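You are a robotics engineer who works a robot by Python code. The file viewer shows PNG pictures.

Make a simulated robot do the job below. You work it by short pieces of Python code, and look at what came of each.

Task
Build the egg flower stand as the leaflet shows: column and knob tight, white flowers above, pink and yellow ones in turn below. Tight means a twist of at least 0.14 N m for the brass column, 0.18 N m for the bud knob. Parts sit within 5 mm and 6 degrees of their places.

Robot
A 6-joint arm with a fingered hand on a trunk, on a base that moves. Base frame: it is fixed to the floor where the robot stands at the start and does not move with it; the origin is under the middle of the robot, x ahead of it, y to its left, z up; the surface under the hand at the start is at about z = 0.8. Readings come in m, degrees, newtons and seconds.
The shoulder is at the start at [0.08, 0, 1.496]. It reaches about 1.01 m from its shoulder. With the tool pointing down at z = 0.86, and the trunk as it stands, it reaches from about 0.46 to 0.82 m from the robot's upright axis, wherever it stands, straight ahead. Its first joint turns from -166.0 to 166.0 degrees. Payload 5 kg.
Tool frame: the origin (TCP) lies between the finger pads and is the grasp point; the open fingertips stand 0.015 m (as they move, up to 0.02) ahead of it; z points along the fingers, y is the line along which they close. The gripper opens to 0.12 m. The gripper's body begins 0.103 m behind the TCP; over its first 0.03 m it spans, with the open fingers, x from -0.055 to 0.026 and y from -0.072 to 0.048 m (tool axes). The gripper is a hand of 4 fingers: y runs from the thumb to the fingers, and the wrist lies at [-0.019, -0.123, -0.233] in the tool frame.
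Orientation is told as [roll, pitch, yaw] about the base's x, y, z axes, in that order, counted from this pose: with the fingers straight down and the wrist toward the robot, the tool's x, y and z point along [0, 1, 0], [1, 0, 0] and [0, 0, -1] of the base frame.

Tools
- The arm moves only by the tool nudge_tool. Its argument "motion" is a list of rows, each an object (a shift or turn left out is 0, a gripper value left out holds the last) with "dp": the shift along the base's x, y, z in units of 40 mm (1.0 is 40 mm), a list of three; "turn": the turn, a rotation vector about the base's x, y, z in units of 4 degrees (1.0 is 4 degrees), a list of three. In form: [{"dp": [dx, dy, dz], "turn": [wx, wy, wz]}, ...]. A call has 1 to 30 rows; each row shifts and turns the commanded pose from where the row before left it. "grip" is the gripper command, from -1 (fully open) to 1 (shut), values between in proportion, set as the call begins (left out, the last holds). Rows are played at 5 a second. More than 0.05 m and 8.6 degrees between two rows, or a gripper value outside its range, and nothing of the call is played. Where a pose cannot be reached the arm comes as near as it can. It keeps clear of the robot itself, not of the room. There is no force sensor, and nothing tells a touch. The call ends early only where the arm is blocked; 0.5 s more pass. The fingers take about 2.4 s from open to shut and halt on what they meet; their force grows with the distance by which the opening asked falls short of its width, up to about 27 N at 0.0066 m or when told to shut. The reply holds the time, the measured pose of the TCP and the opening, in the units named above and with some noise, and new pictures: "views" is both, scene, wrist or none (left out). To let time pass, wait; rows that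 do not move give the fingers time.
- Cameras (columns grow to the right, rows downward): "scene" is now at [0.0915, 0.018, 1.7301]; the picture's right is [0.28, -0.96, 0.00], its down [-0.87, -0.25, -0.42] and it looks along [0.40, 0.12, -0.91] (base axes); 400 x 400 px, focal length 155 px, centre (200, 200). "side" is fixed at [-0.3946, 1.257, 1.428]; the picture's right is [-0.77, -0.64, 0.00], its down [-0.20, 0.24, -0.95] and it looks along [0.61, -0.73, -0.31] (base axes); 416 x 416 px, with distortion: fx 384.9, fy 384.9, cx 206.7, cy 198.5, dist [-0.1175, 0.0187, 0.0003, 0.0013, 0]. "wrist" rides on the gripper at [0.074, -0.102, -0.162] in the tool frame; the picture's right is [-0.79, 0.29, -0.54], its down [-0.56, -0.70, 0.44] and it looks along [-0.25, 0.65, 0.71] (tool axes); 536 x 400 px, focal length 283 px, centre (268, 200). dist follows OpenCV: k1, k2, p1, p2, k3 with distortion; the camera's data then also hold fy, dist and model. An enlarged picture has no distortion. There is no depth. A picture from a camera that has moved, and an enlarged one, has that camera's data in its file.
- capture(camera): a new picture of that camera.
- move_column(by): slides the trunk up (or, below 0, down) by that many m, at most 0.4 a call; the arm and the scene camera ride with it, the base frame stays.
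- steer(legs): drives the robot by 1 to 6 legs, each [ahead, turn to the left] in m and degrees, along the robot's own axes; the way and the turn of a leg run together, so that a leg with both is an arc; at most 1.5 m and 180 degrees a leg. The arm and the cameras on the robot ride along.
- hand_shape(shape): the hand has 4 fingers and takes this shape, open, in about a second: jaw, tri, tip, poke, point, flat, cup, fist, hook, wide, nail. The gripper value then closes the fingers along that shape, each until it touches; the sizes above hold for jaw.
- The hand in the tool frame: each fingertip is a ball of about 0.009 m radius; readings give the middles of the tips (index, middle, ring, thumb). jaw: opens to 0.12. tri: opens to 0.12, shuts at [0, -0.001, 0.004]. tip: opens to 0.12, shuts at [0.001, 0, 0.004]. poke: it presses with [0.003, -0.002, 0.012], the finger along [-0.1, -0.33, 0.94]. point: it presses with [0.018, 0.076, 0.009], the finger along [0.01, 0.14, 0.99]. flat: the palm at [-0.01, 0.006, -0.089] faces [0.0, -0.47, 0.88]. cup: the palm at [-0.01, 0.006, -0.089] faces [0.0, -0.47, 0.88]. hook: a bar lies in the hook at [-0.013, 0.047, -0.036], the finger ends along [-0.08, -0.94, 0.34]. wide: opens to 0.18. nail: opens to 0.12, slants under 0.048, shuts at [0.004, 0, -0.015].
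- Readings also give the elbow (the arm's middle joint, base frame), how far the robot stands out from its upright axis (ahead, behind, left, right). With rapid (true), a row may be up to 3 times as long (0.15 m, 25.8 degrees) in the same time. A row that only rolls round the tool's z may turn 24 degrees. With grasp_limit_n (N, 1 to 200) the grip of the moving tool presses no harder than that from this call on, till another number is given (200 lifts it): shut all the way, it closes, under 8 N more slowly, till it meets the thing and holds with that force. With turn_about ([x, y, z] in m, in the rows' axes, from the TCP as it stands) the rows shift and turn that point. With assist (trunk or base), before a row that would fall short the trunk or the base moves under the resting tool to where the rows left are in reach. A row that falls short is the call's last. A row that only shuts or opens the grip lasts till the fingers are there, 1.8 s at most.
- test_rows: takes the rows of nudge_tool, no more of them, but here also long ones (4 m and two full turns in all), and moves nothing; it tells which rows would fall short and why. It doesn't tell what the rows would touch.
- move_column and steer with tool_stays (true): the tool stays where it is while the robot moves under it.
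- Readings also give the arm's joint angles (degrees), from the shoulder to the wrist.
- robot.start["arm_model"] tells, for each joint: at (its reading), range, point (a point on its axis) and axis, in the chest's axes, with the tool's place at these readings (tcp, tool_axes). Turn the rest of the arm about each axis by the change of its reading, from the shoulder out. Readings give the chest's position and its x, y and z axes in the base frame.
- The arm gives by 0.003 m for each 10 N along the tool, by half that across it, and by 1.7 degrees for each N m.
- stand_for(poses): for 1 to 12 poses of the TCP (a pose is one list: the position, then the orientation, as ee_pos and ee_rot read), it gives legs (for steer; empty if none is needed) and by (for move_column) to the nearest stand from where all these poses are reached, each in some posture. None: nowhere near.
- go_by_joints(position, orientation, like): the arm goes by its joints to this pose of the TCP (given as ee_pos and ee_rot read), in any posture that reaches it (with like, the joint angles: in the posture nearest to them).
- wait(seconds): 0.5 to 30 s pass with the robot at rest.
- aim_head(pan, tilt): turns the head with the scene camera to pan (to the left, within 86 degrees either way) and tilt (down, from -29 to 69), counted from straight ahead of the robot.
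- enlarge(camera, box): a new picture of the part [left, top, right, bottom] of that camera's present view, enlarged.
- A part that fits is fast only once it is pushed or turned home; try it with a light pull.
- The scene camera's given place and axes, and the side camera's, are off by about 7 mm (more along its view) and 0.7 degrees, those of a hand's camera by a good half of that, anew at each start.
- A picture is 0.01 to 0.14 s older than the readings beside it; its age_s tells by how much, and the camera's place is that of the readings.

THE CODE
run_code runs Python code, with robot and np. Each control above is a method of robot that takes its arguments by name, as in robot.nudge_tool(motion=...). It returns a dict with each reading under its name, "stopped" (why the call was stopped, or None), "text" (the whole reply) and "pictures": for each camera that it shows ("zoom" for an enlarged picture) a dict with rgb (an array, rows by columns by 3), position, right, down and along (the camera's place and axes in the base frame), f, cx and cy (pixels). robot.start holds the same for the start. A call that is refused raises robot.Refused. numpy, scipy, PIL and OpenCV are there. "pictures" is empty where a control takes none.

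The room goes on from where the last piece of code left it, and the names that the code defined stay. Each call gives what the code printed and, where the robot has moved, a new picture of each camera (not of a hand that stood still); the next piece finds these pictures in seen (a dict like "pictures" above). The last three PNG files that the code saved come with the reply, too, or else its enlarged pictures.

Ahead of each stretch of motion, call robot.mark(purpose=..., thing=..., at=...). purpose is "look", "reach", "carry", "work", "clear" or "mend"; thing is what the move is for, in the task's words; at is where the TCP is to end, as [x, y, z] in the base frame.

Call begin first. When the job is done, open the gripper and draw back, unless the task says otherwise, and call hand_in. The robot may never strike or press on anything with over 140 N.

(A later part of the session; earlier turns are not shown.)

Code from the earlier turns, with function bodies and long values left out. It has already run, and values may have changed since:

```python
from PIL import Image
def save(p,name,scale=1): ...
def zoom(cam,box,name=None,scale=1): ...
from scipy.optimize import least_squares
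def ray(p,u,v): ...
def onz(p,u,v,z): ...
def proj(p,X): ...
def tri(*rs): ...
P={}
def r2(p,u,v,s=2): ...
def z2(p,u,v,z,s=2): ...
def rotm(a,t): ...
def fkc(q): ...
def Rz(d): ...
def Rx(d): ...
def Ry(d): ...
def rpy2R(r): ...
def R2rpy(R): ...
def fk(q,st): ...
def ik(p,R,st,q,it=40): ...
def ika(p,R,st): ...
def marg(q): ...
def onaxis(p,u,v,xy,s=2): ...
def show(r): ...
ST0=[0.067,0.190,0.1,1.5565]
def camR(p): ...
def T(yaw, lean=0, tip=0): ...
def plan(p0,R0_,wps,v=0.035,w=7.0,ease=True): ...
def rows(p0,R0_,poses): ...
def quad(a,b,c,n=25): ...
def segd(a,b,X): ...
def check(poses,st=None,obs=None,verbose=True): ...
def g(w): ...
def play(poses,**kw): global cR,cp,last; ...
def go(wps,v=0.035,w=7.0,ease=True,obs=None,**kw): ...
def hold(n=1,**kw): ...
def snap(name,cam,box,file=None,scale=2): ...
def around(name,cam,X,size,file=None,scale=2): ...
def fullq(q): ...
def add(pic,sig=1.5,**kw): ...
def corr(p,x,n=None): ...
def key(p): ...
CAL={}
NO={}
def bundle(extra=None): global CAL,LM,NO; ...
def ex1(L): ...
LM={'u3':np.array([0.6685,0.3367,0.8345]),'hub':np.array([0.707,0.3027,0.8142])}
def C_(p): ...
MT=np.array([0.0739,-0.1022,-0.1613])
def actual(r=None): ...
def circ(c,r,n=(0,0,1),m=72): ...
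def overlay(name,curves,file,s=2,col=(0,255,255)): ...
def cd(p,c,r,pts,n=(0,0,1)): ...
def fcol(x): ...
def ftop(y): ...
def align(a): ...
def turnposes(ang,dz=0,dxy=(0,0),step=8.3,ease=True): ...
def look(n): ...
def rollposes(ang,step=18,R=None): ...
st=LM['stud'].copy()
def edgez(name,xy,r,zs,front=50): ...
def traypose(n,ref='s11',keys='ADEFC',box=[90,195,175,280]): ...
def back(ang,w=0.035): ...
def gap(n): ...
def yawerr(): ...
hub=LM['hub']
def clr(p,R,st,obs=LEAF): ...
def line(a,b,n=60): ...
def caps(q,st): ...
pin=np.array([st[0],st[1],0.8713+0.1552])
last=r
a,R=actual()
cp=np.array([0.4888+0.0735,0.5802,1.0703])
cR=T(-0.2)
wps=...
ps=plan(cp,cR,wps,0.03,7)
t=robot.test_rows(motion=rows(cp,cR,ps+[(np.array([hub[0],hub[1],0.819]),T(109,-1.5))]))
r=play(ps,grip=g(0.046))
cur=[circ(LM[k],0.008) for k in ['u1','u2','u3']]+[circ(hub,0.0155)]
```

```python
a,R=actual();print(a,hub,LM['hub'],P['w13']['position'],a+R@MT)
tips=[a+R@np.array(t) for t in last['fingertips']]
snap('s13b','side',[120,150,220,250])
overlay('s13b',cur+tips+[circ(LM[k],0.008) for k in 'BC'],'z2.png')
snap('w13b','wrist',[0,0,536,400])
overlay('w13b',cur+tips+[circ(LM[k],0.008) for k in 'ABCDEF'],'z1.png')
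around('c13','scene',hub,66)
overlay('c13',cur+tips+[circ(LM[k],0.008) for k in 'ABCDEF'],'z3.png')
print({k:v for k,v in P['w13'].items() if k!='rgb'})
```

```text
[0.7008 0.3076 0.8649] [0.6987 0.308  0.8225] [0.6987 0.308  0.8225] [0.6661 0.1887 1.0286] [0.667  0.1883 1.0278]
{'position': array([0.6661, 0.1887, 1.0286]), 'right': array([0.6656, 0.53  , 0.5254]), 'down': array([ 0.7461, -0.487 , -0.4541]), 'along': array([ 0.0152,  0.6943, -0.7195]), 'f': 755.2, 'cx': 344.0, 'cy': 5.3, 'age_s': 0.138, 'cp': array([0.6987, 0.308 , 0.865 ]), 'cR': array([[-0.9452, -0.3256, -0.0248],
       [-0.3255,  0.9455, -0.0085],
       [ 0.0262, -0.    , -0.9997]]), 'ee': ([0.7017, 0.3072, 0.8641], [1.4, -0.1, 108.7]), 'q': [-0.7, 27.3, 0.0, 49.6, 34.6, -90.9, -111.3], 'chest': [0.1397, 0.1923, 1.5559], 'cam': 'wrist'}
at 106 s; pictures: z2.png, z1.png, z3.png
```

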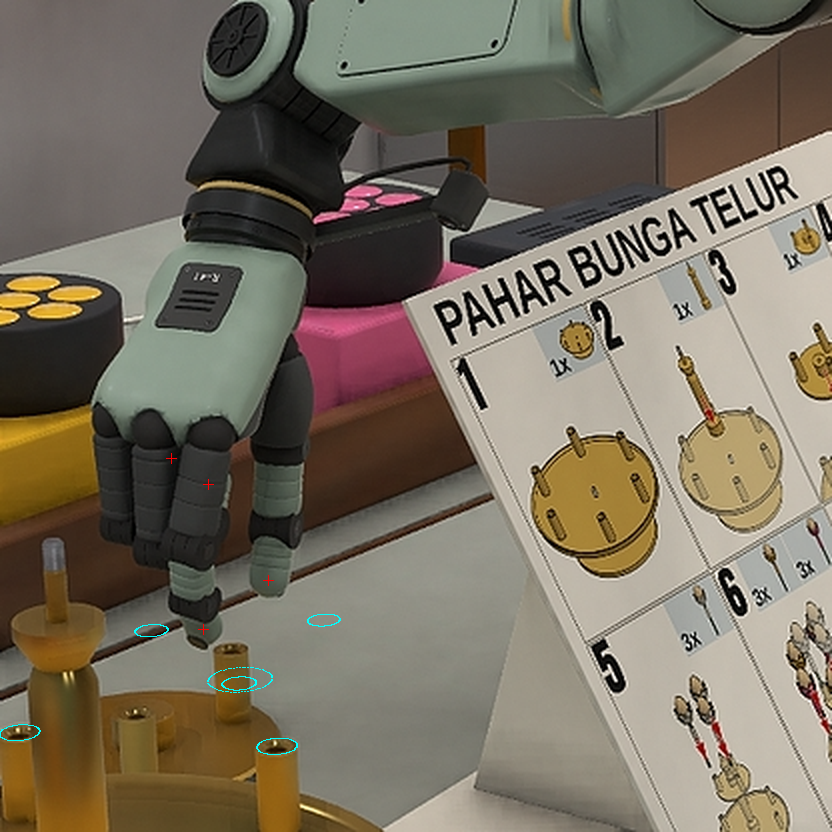

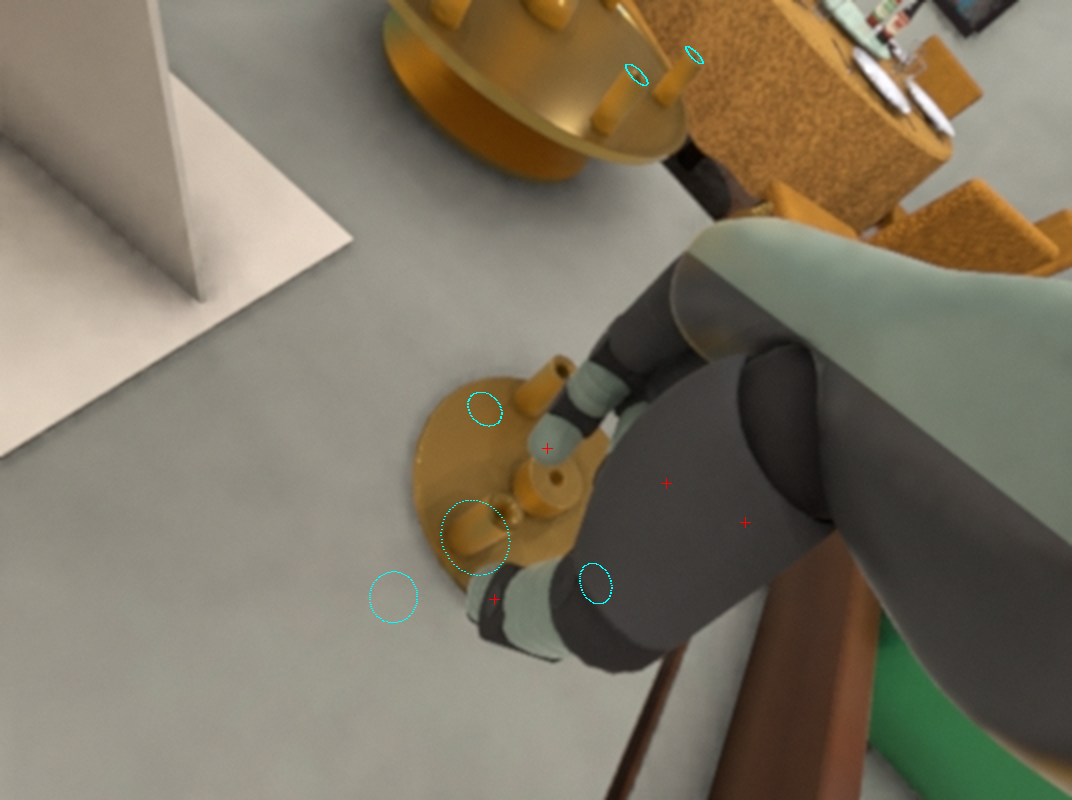

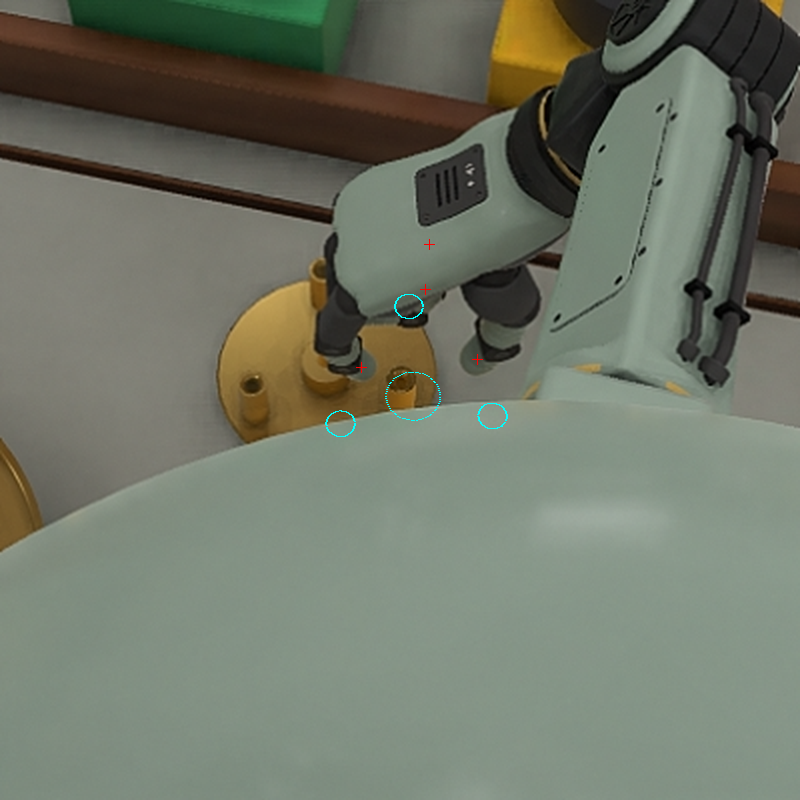

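```python
snap('w13c','wrist',[180,150,341,270],'z1.png')
snap('s13c','side',[112,212,172,272],'z2.png')
p=snap('s13f','side',[0,0,416,416])
d=np.abs(np.asarray(p['rgb']).astype(float)-np.asarray(P['s_full']['rgb']).astype(float)).sum(2)
Image.fromarray(np.clip(d*2,0,255).astype(np.uint8)[130:340,30:340]).resize((930,630),Image.LANCZOS).save('z3.png')
print('hub',tri(r2(C_('w13'),742,218),r2(C_('s13b'),141,711)))
print('u2',tri(r2(C_('w13'),607,306),r2(C_('s13b'),231,650),r2(C_('c13'),401,378)))
print('u3',tri(r2(C_('w13b'),563,369),r2(C_('s13b'),135,713),r2(C_('c13'),251,384)))
```

```text
hub (array([0.7084, 0.3622, 0.8213]), [0.0003, 0.0003])
u2 (array([0.6978, 0.3147, 0.8411]), [0.0001, 0.0011, 0.0012])
u3 (array([0.6718, 0.3958, 0.8413]), [0.0009, 0.0005, 0.0007])
at 106 s; pictures: z1.png, z2.png, z3.png
```

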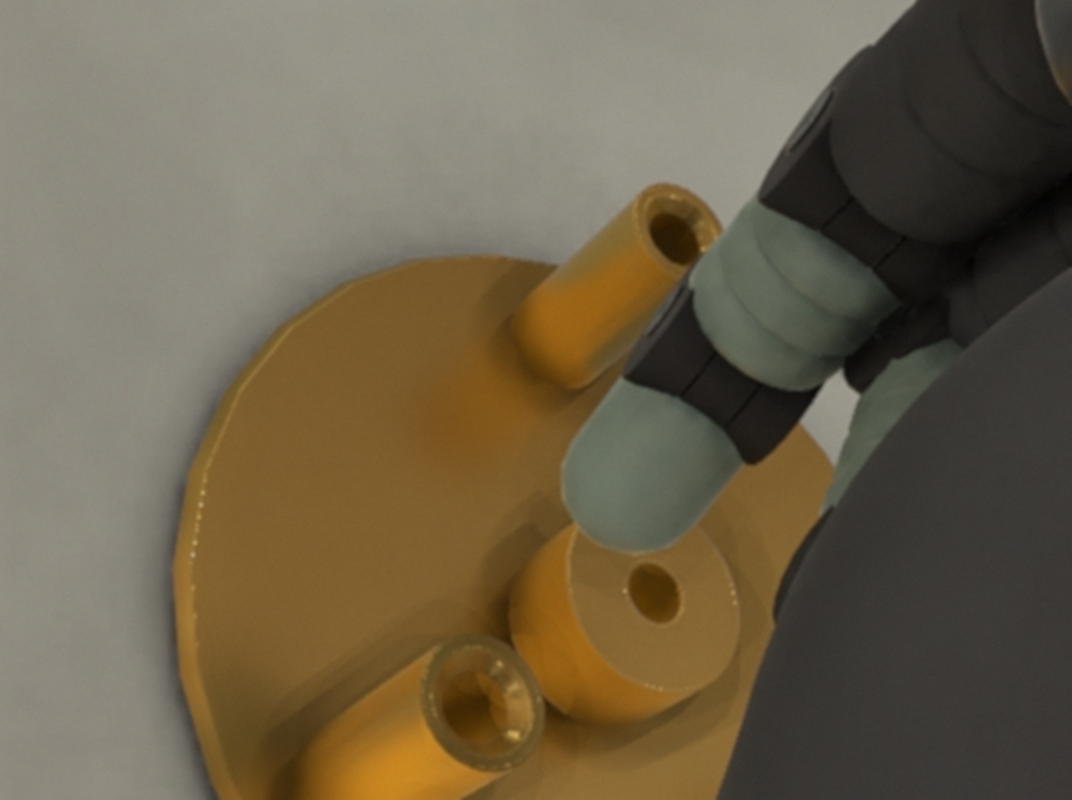

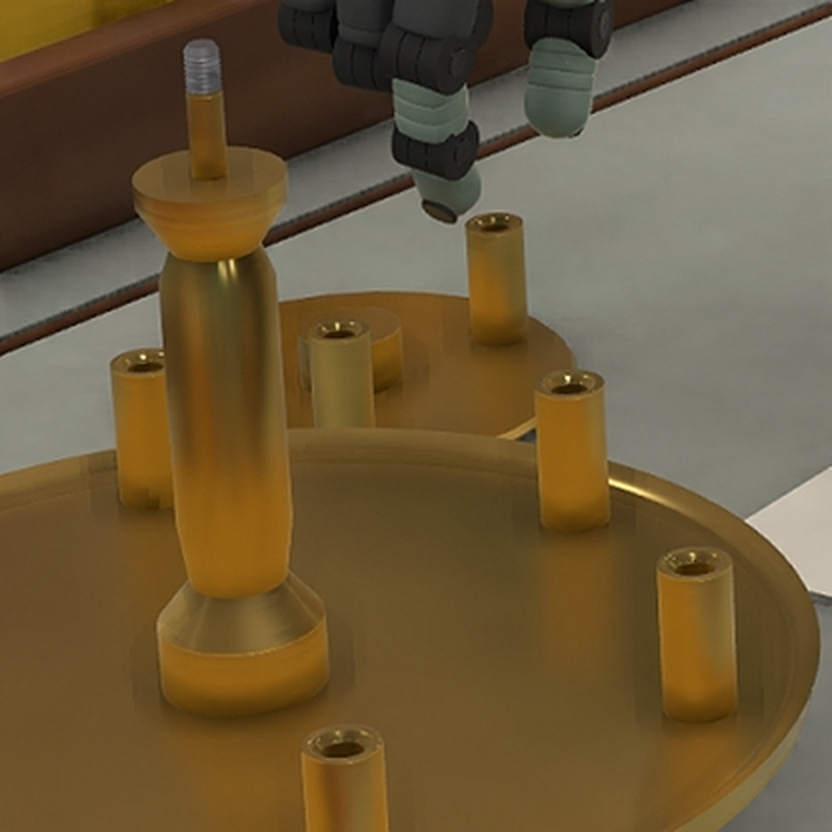

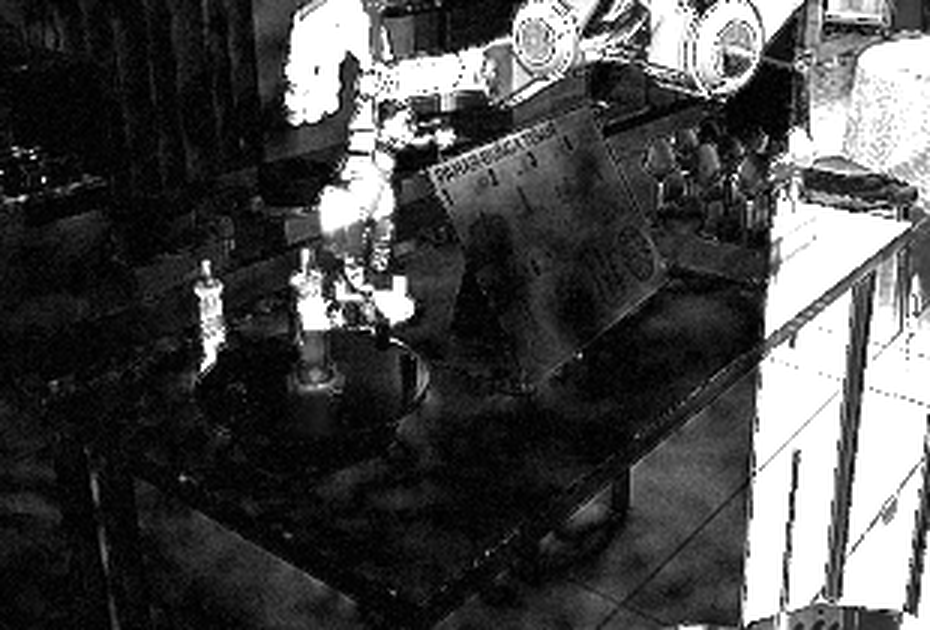

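```python
h1=tri(r2(C_('w13c'),654,593),r2(C_('s13c'),349,325))
v2=tri(r2(C_('w13c'),483,703),r2(C_('s13c'),494,222));v3=tri(r2(C_('w13c'),679,225),r2(C_('s13c'),339,330))
print(h1,v2,v3)
hub=np.array([0.7083,0.3624,0.8213])
print([np.degrees(np.arctan2(*(v[0]-hub)[[1,0]])).round(1) for v in (v2,v3)],[np.linalg.norm((v[0]-hub)[:2]) for v in (v2,v3)])
for ln in (2,0,-1.5): print(ln,[clr(np.array([hub[0],hub[1],z]),T(107.5,ln),ST0) for z in (0.819,0.86,0.9)])
```

```text
(array([0.7083, 0.3618, 0.8215]), [0.0001, 0.0001]) (array([0.6976, 0.3141, 0.8414]), [0.0, 0.0]) (array([0.6713, 0.3956, 0.8415]), [0.0, 0.0])
[np.float64(-102.5), np.float64(138.1)] [np.float64(0.04947873999131134), np.float64(0.04970205531715233)]
2 [(0.039, 'fore', array([  -6.,   32.,   33.,   38.,  -75., -116.])), (0.035, 'fore', array([  -6.,   27.,   49.,   37.,  -84., -108.])), (0.043, 'fore', array([  -6.,   25.,   60.,   37.,  -91., -103.]))]
0 [(0.053, 'fore', array([  -6.,   35.,   27.,   38.,  -74., -116.])), (0.042, 'fore', array([  -6.,   29.,   46.,   36.,  -85., -108.])), (0.047, 'fore', array([  -6.,   26.,   58.,   36.,  -92., -103.]))]
-1.5 [None, (0.047, 'fore', array([  -6.,   30.,   44.,   36.,  -85., -108.])), (0.051, 'fore', array([  -6.,   27.,   56.,   36.,  -92., -102.]))]
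at 106 s; pictures: none, as the robot has not moved
```

```python
hub=np.array([0.7082,0.3619,0.8215])
robot.mark(purpose='reach',thing='small upper tray',at=[0.708,0.363,0.82])
cp=cp+np.array([0.001,-0.0002,0])
Rg=T(107.7,1);pg=np.r_[hub[:2],0.820]+0.0015*Rg[:,1]
r=go([(pg+[-0.001,-0.008,0.046],Rg),(pg+[0,0,0.028],Rg),(pg,Rg)],v=0.015)
print(actual()[0]-cp,r['fingertips'],r['chest position'])
snap('w14','wrist',[160,160,374,320],'z1.png')
snap('s14','side',[112,212,172,272],'z2.png')
overlay('w14',[circ(hub,0.0155),circ(v2[0],0.008),circ(v3[0],0.008)],'z1.png')
```

```text
n 9 clear (np.float64(0.037), 3, 'fore') margin 24.8 last q [  -6.   33.   31.   38.  -75. -115.]
t 108.2 stop None pos [0.7075, 0.3634, 0.8207] rot [-1.2, -0.1, 107.4] err mm [-0.2  0.1  0.7] deg [ 0.16 -0.16 -0.3 ] w 0.0465 chest z 1.5559
[-0.0009  0.0008  0.0005] [[0.0006, 0.0305, 0.0051], [-0.0117, -0.0042, -0.0557], [-0.0332, -0.0078, -0.0654], [0.0004, -0.0342, 0.0034]] [0.14, 0.1923, 1.5559]
at 108 s; pictures: scene, wrist, side, z2.png, z1.png
```

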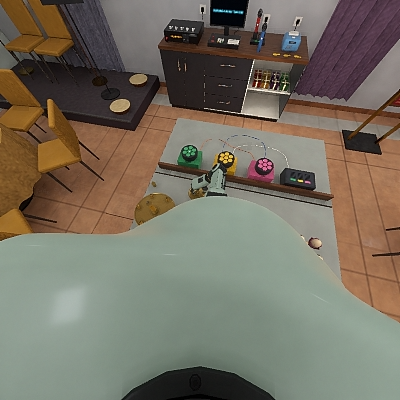

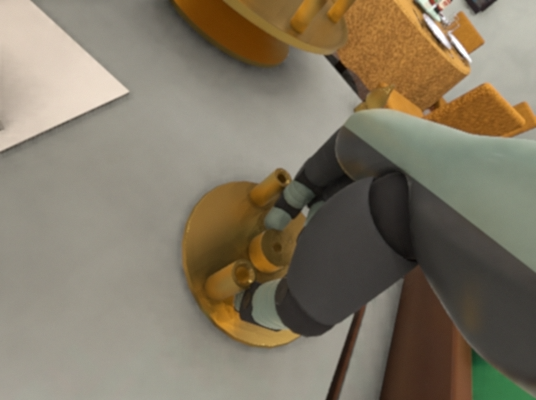

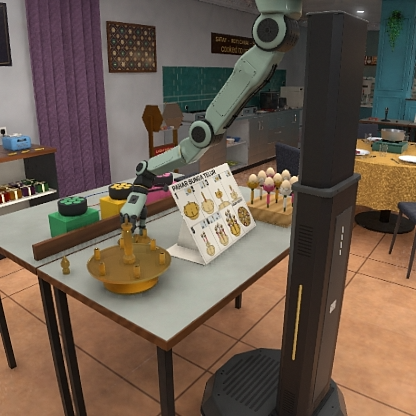

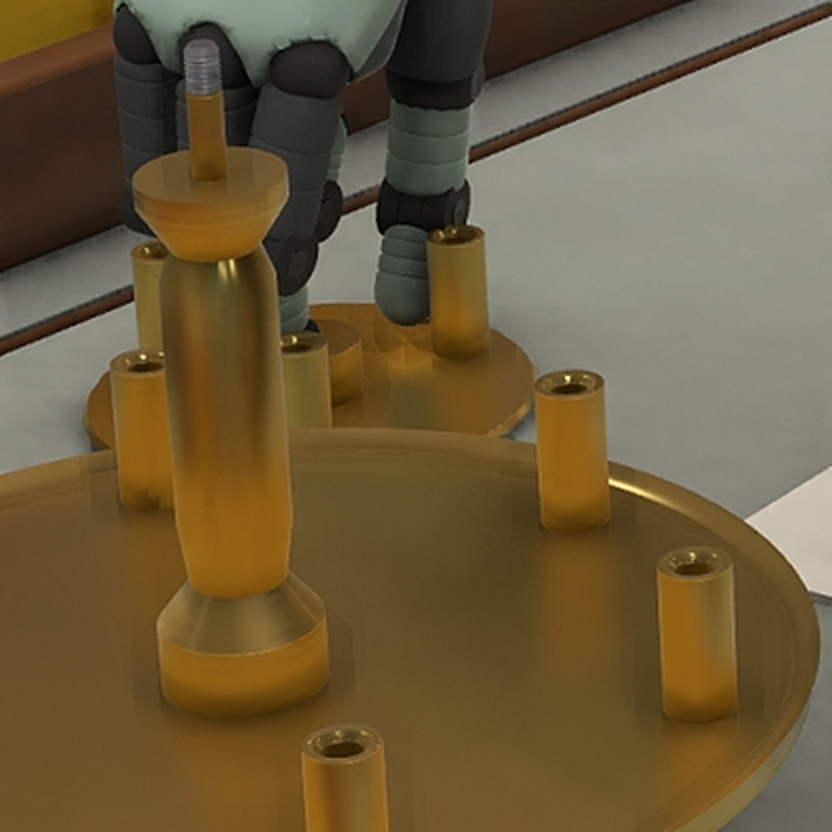

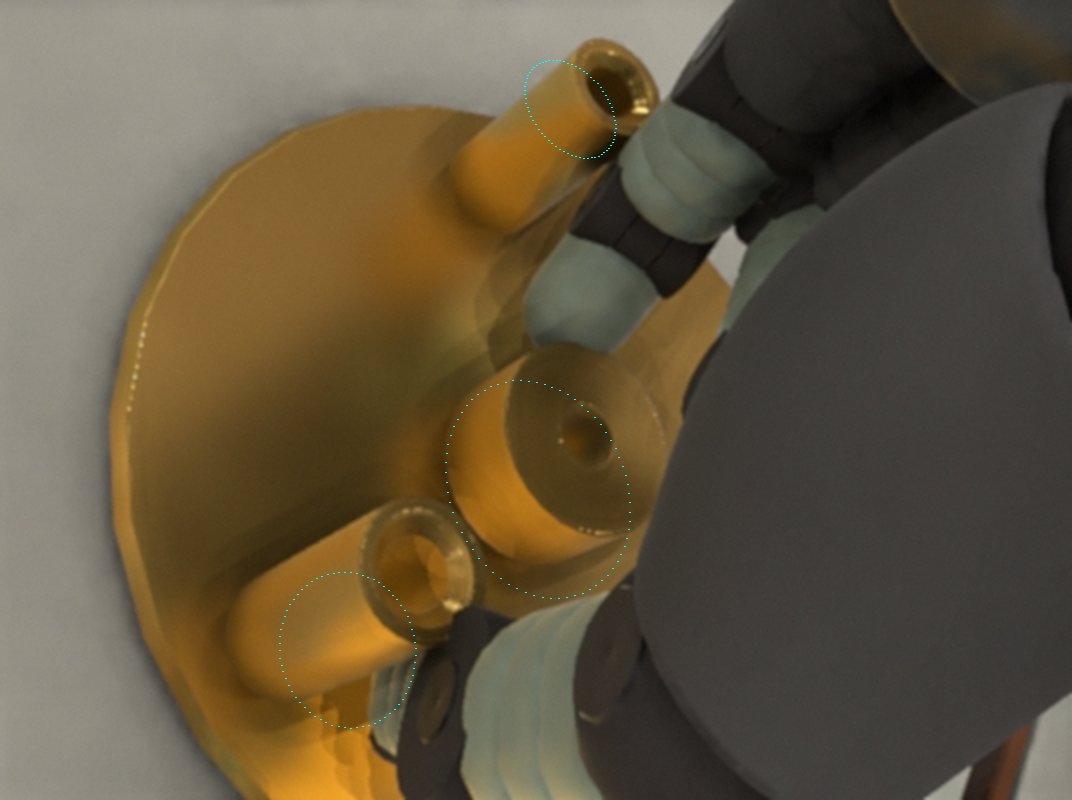

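```python
a,R=actual()
v2=tri(r2(C_('w14'),420,570),r2(C_('s14'),456,235));v3=tri(r2(C_('w14'),614,87),r2(C_('s14'),300,342))
h=z2(C_('w14'),587,435,0.8215)
print(v2,v3,h,'in tool',R.T@(h-a),R.T@(v2[0]-a),R.T@(v3[0]-a))
print([np.degrees(np.arctan2(*(v[0]-h)[[1,0]])).round(1) for v in (v2,v3)],[np.linalg.norm((v[0]-h)[:2]) for v in (v2,v3)])
around('c14','scene',h,50,'z3.png')
r=robot.capture(camera='wrist');print(r['text'])
```

```text
(array([0.6986, 0.3274, 0.841 ]), [0.0006, 0.0006]) (array([0.6737, 0.4073, 0.8409]), [0.0005, 0.0005]) [0.7088 0.3742 0.8215] in tool [-0.0049  0.009  -0.0009] [ 0.0185 -0.0325 -0.0209] [ 0.0183  0.0511 -0.0209]
[np.float64(-102.3), np.float64(136.7)] [np.float64(0.0479010267491581), np.float64(0.04826566654917557)]
taken
at 108 s; pictures: z3.png
```

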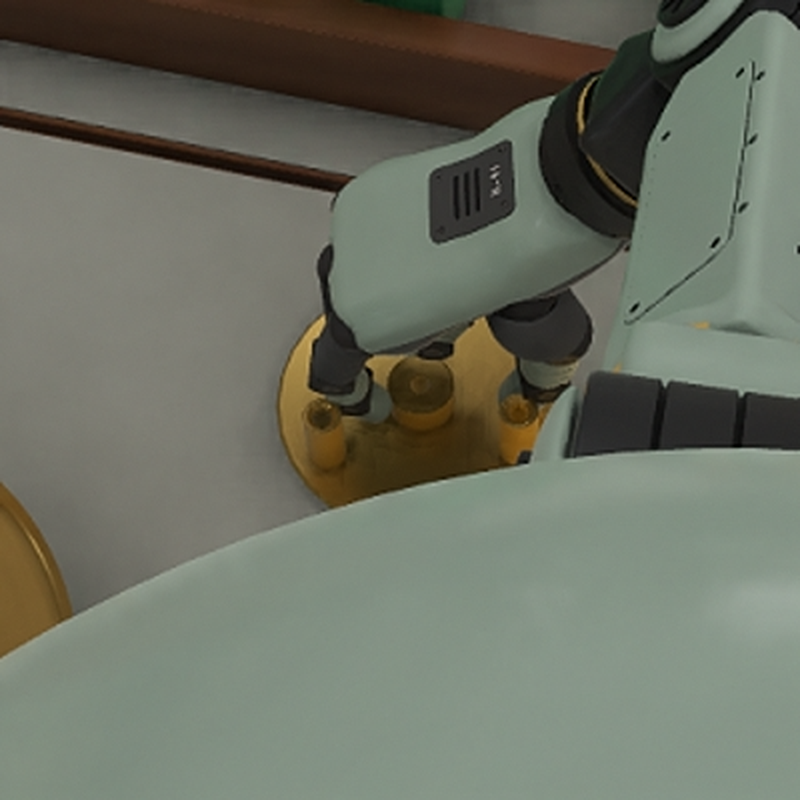

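```python
hub=np.array([0.7094,0.3744,0.8215])
Rg=T(107.3,1);pg=np.r_[hub[:2],0.8195]+0.0015*Rg[:,1]
print(clr(pg,Rg,ST0))
r=go([(pg,Rg)],v=0.006)
a,R=actual();print(a-cp,r['fingertips'],r['chest position'])
snap('w15','wrist',[160,160,374,320],'z1.png')
snap('s15','side',[112,212,172,272],'z2.png')
overlay('w15',[circ(hub,0.015)],'z1.png')
```

```text
(0.048, 'fore', array([  -7.,   34.,   29.,   38.,  -74., -115.]))
n 5 clear (np.float64(0.045), 0, 'fore') margin 27.0 last q [  -7.   34.   29.   38.  -74. -115.]
t 109.6 stop None pos [0.7078, 0.3756, 0.8195] rot [-1.1, -0.1, 107.1] err mm [-1.2 -0.2  0. ] deg [ 0.13 -0.07 -0.2 ] w 0.0475 chest z 1.5559
[-0.0016  0.0007 -0.0001] [[-0.0003, 0.0327, 0.0054], [-0.0105, -0.0039, -0.0561], [-0.0332, -0.0078, -0.0654], [-0.0004, -0.0331, 0.0029]] [0.1398, 0.1923, 1.5559]
at 110 s; pictures: scene, wrist, side, z2.png, z1.png
```

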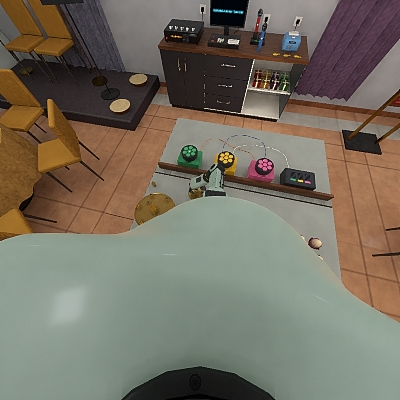

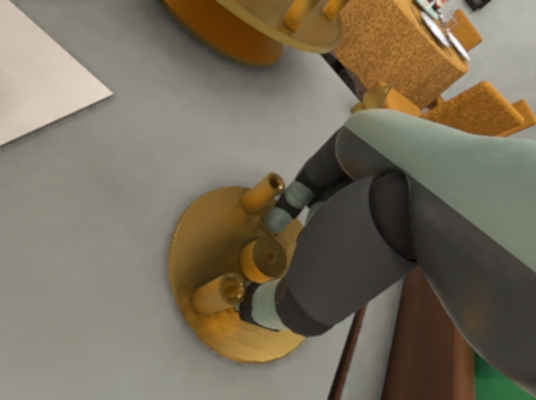

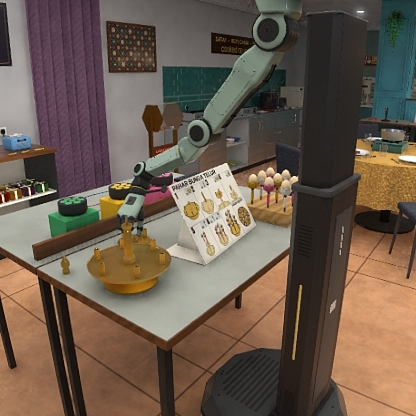

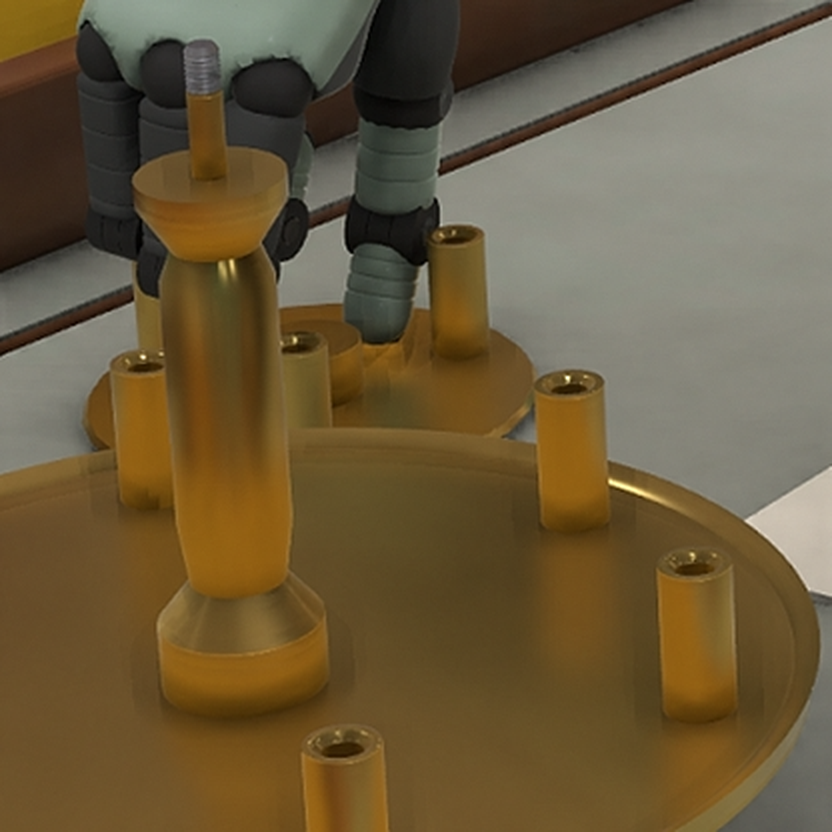

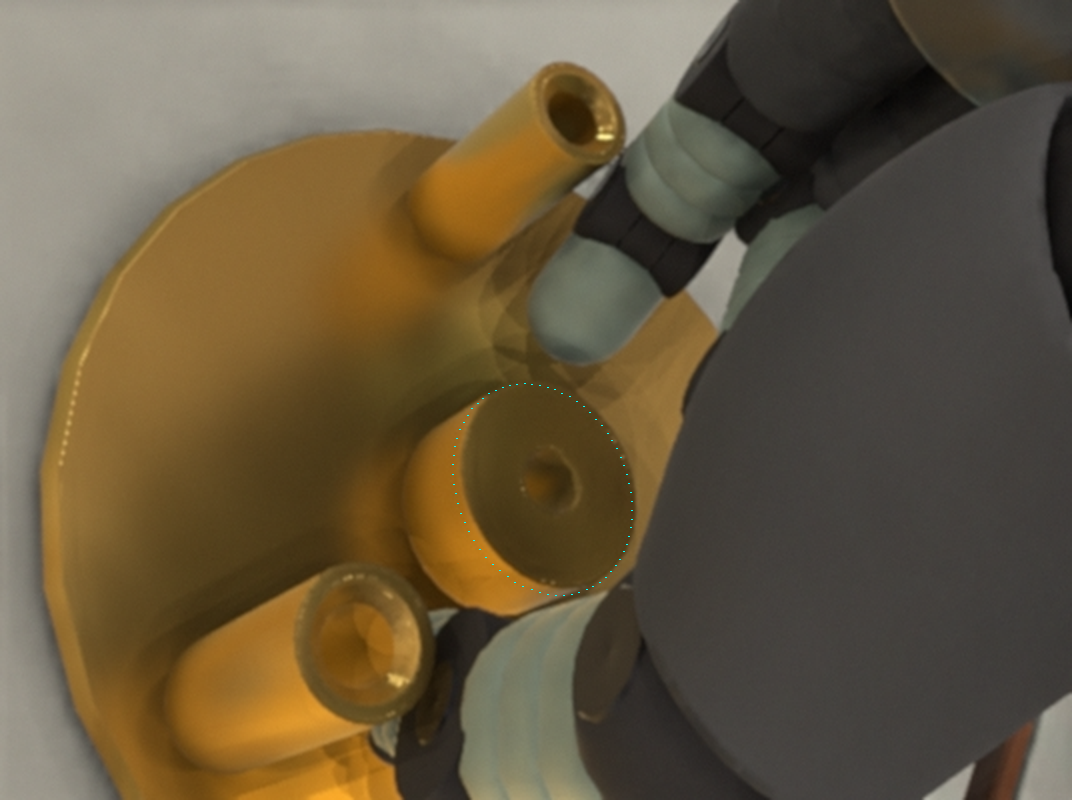

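```python
print(R.T@(z2(C_('w15'),550,481,0.8215)-a))
r=play([(cp+[0.0017,0.0004,0],cR)],grip=g(0.036))
r=hold(1,grip=1,grasp_limit_n=22)
a,R=actual();print(a-cp,r['fingertips'])
snap('w16','wrist',[160,160,374,320],'z1.png')
snap('s16','side',[112,212,172,272],'z2.png')
```

```text
[-0.0018 -0.0015 -0.0021]
t 110.3 stop None pos [0.7103, 0.3768, 0.8193] rot [-1.1, -0.1, 107.1] err mm [-0.4  0.6 -0.2] deg [ 0.13 -0.07 -0.2 ] w 0.0401 chest z 1.5559
t 111.4 stop None pos [0.7102, 0.3766, 0.8189] rot [-1.1, -0.1, 107.0] err mm [-0.5  0.4 -0.6] deg [ 0.13 -0.07 -0.3 ] w 0.0287 chest z 1.5559
[-0.0016  0.0004  0.0002] [[0.002, 0.0208, 0.0037], [-0.011, -0.0041, -0.0648], [-0.033, -0.007, -0.0732], [0.0007, -0.0228, 0.0038]]
at 111 s; pictures: scene, wrist, side, z1.png, z2.png
```

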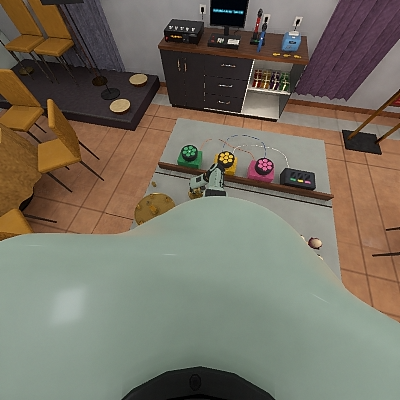

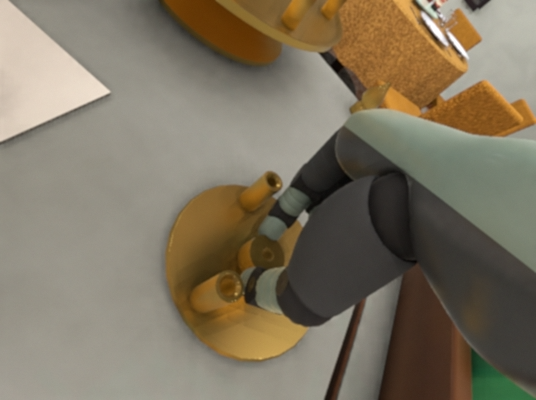

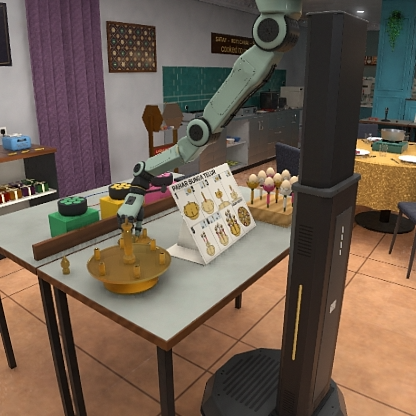

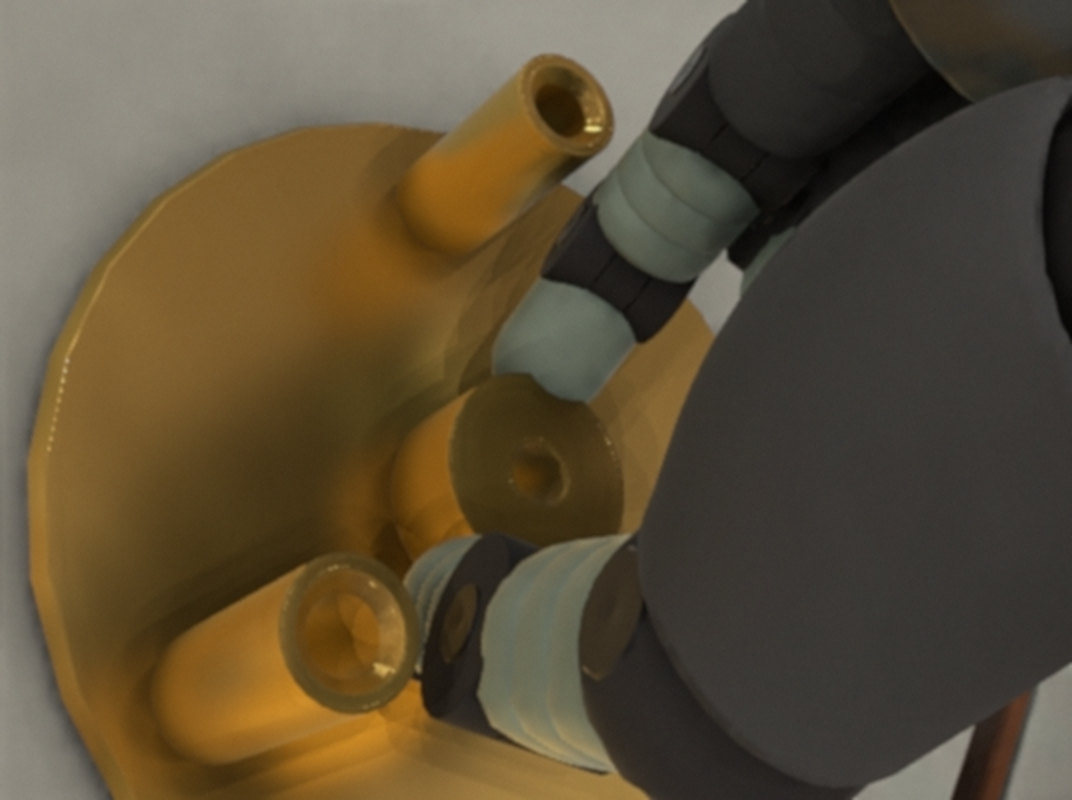

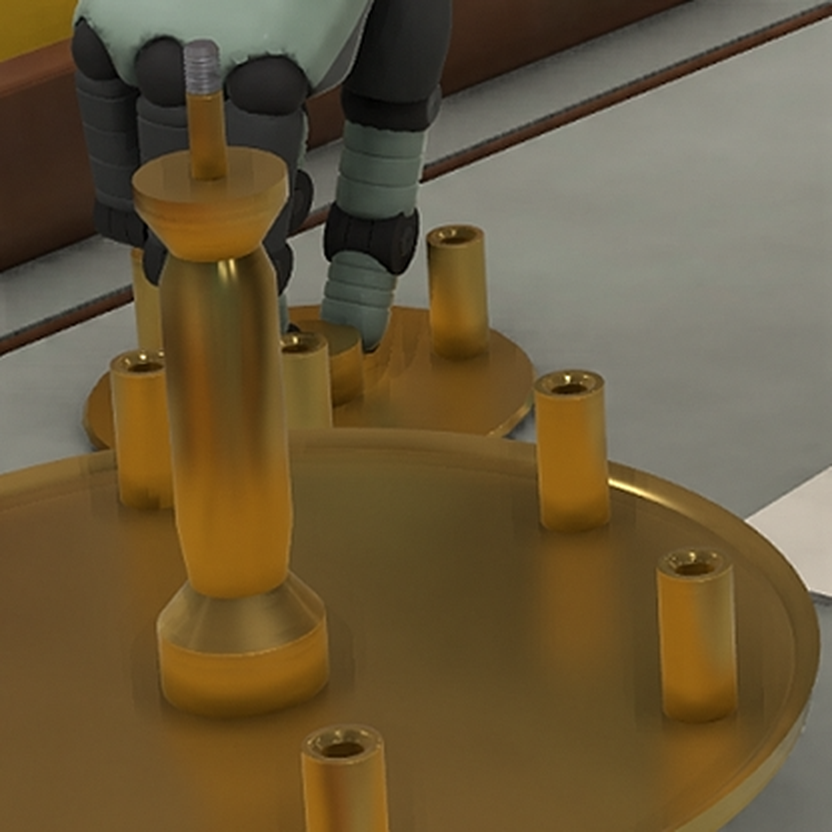

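```python
robot.mark(purpose='carry',thing='small upper tray',at=[st[0],st[1],1.015])
Rp=T(92.6,1)
wps=[(cp+[0,0.002,0.04],cR),(np.array([0.695,0.41,0.96]),T(104,1)),(np.array([0.62,0.51,1.055]),T(98,1)),(np.array([0.52,0.572,1.066]),T(94,1)),(np.array([st[0],st[1]+0.0015,1.054]),Rp)]
r=go(wps,v=0.028)
a,R=actual();print(a-cp,r['fingertips'],r['joint angles'])
snap('w17','wrist',[160,160,374,320],'z1.png')
around('s17','side',[st[0],st[1],1.03],70,'z2.png')
```

```text
n 19 clear (np.float64(0.042), 1, 'fore') margin 14.5 last q [-44.   5. 114.  26. -92. -41.]
t 115.7 stop None pos [0.4773, 0.5863, 1.0549] rot [-1.2, -0.1, 92.7] err mm [-1.5 -0.4  0.9] deg [ 0.11 -0.2   0.1 ] w 0.0242 chest z 1.5559
[-0.0017 -0.0004  0.0006] [[0.0019, 0.02, 0.0052], [-0.0112, -0.0028, -0.0694], [-0.033, -0.0055, -0.0764], [0.0008, -0.0222, 0.0031]] [-44.3, 4.9, 0.0, 114.4, 26.0, -91.6, -41.4]
at 116 s; pictures: scene, wrist, side, z1.png, z2.png
```

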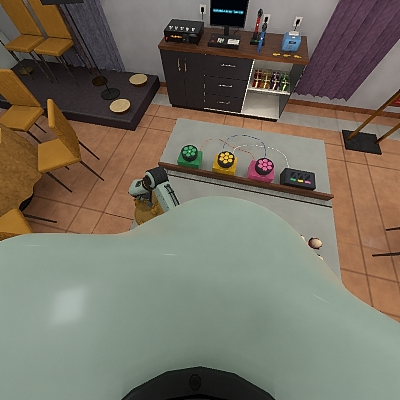

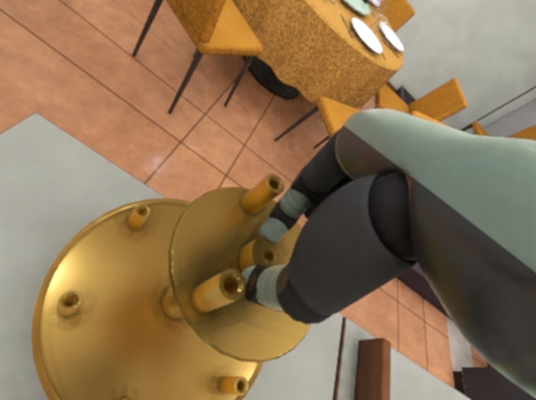

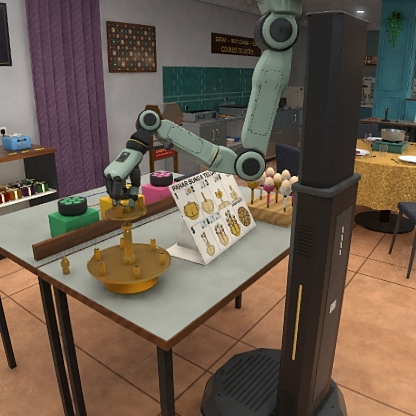

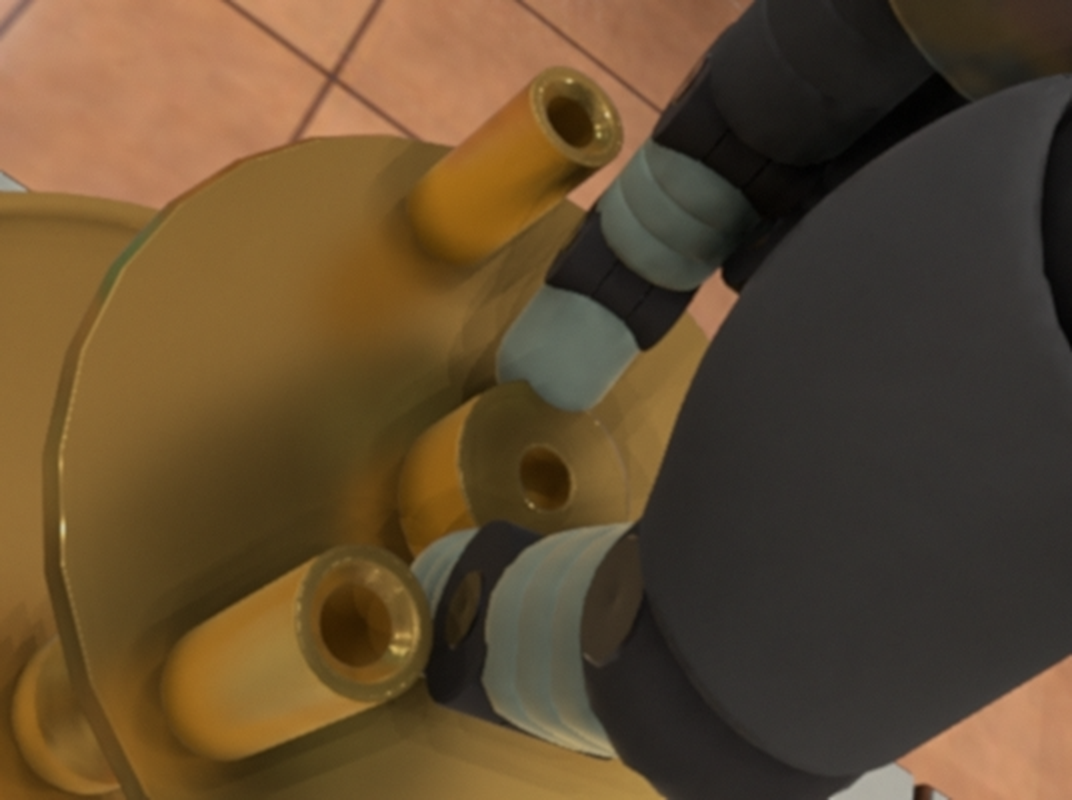

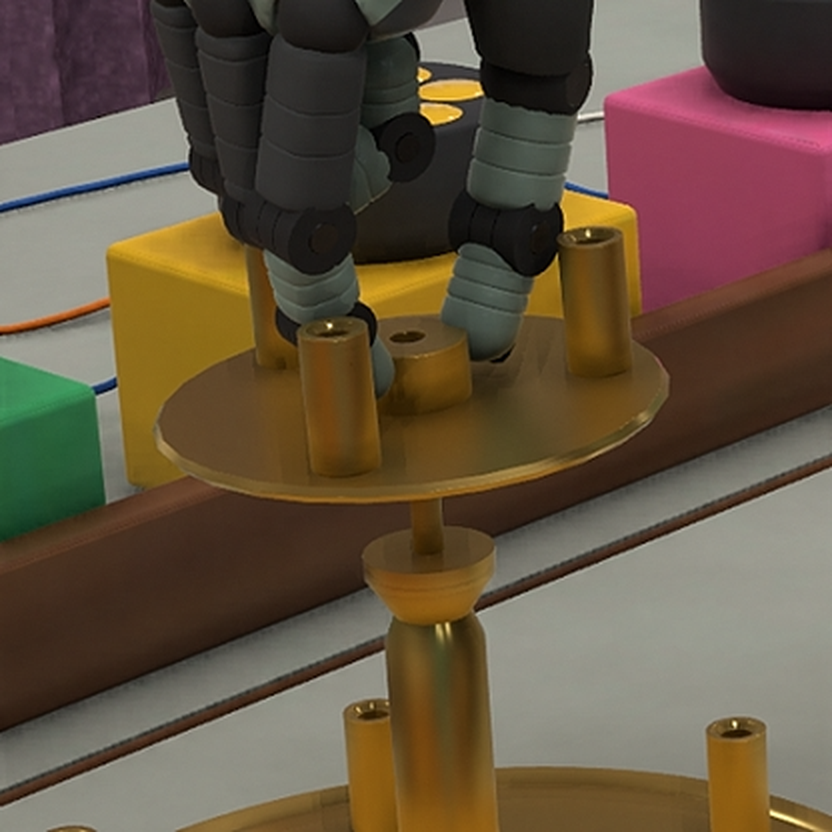

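```python
snap('w17b','wrist',[20,190,301,400])
overlay('w17b',[circ(LM[k],0.008) for k in 'ABCDEF'],'z1.png')
print({k:(proj(C_('w17b'),LM[k])*2).round() for k in 'ABCDEF'})
def traypts():
    h=tri(r2(C_('w17'),546,478),r2(C_('s17'),406,337));s1=tri(r2(C_('w17'),363,623),r2(C_('s17'),590,237));s2=tri(r2(C_('w17'),576,117),r2(C_('s17'),333,328))
    print(h,s1,s2);return h[0],s1[0],s2[0]
h,s1,s2=traypts();print(h-pin)
```

```text
{'A': array([961., 387.]), 'B': array([850., 744.]), 'C': array([426., 850.]), 'D': array([202., 419.]), 'E': array([473.,  80.]), 'F': array([798., 115.])}
(array([0.4799, 0.5864, 1.0542]), [0.0008, 0.0008]) (array([0.4567, 0.5435, 1.0752]), [0.0008, 0.0008]) (array([0.454 , 0.6281, 1.0733]), [0.0008, 0.0008])
[0.0012 0.0012 0.0277]
at 116 s; pictures: z1.png
```

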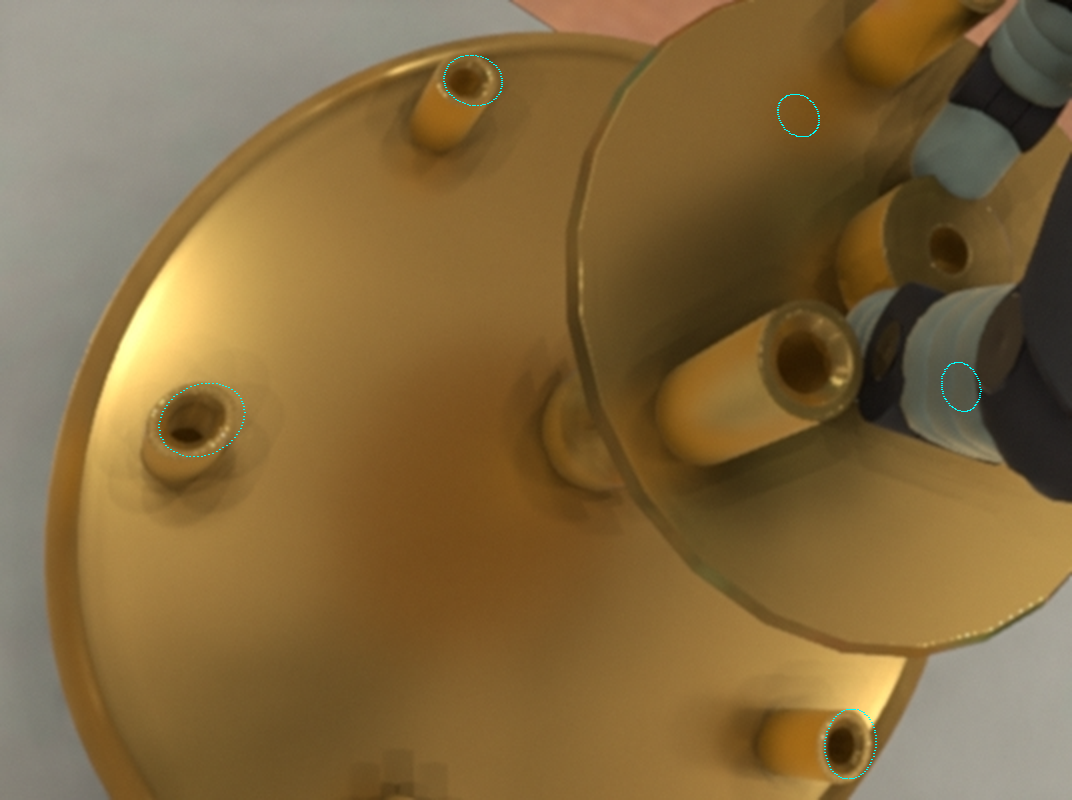

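```python
def refine(pic,sig=1.5,**kw):
    p=P[pic];ns=np.array([.001]*3+[.12]*3)
    def f(x):
        c=corr(p,CAL[p['cam']],x*ns);return np.r_[x,np.concatenate([(proj(c,LM[k])*2-v)/sig for k,v in kw.items()])]
    s=least_squares(f,np.zeros(6));NO[key(p)]=s.x*ns;print('refine',s.x*ns,s.fun[6:].round(1))
refine('w17b',D=(193,420),E=(466,79),B=(846,744))
h,s1,s2=traypts();print('hole-pin',h-pin,'tcp',a-pin)
print([np.degrees(np.arctan2(*(v-h)[[1,0]])).round(1) for v in (s1,s2)],s1[2]-h[2],s2[2]-h[2])
```

```text
refine [ 0.0009  0.0003  0.0009 -0.0225  0.1021  0.0278] [ 0.2 -0.1  0.5  0.2 -0.4  0.1]
(array([0.4806, 0.5864, 1.0544]), [0.0002, 0.0002]) (array([0.4573, 0.5436, 1.0754]), [0.0002, 0.0002]) (array([0.4549, 0.628 , 1.0734]), [0.0003, 0.0003])
hole-pin [0.0019 0.0012 0.0279] tcp [-0.0017  0.0011  0.0281]
[np.float64(-118.6), np.float64(121.8)] 0.021041467748463827 0.0190470212140883
at 116 s; pictures: none, as the robot has not moved
```

```python
Rn=Rz(0.8)@Rx(1.3)@cR
r=go([(cp+[-0.0022,-0.001,-0.004],Rn)],v=0.0015)
a,R=actual();print(a-cp,r['chest position'])
snap('w18','wrist',[20,150,354,400],'z1.png')
around('s18','side',[st[0],st[1],1.03],60,'z2.png')
print({k:(proj(C_('w18'),LM[k])*2).round() for k in 'BDE'})
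```

```text
n 6 clear (np.float64(0.133), 5, 'fore') margin 23.2 last q [-44.   4. 114.  28. -91. -43.]
t 117.3 stop None pos [0.4764, 0.5856, 1.0493] rot [-0.9, -1.2, 93.1] err mm [-0.2 -0.1 -0.7] deg [-0.11  0.15 -0.3 ] w 0.0241 chest z 1.5559
[-0.0005  0.0001 -0.0003] [0.1401, 0.1926, 1.5559]
{'B': array([726., 765.]), 'D': array([175., 485.]), 'E': array([405., 200.])}
at 117 s; pictures: scene, wrist, side, z1.png, z2.png
```

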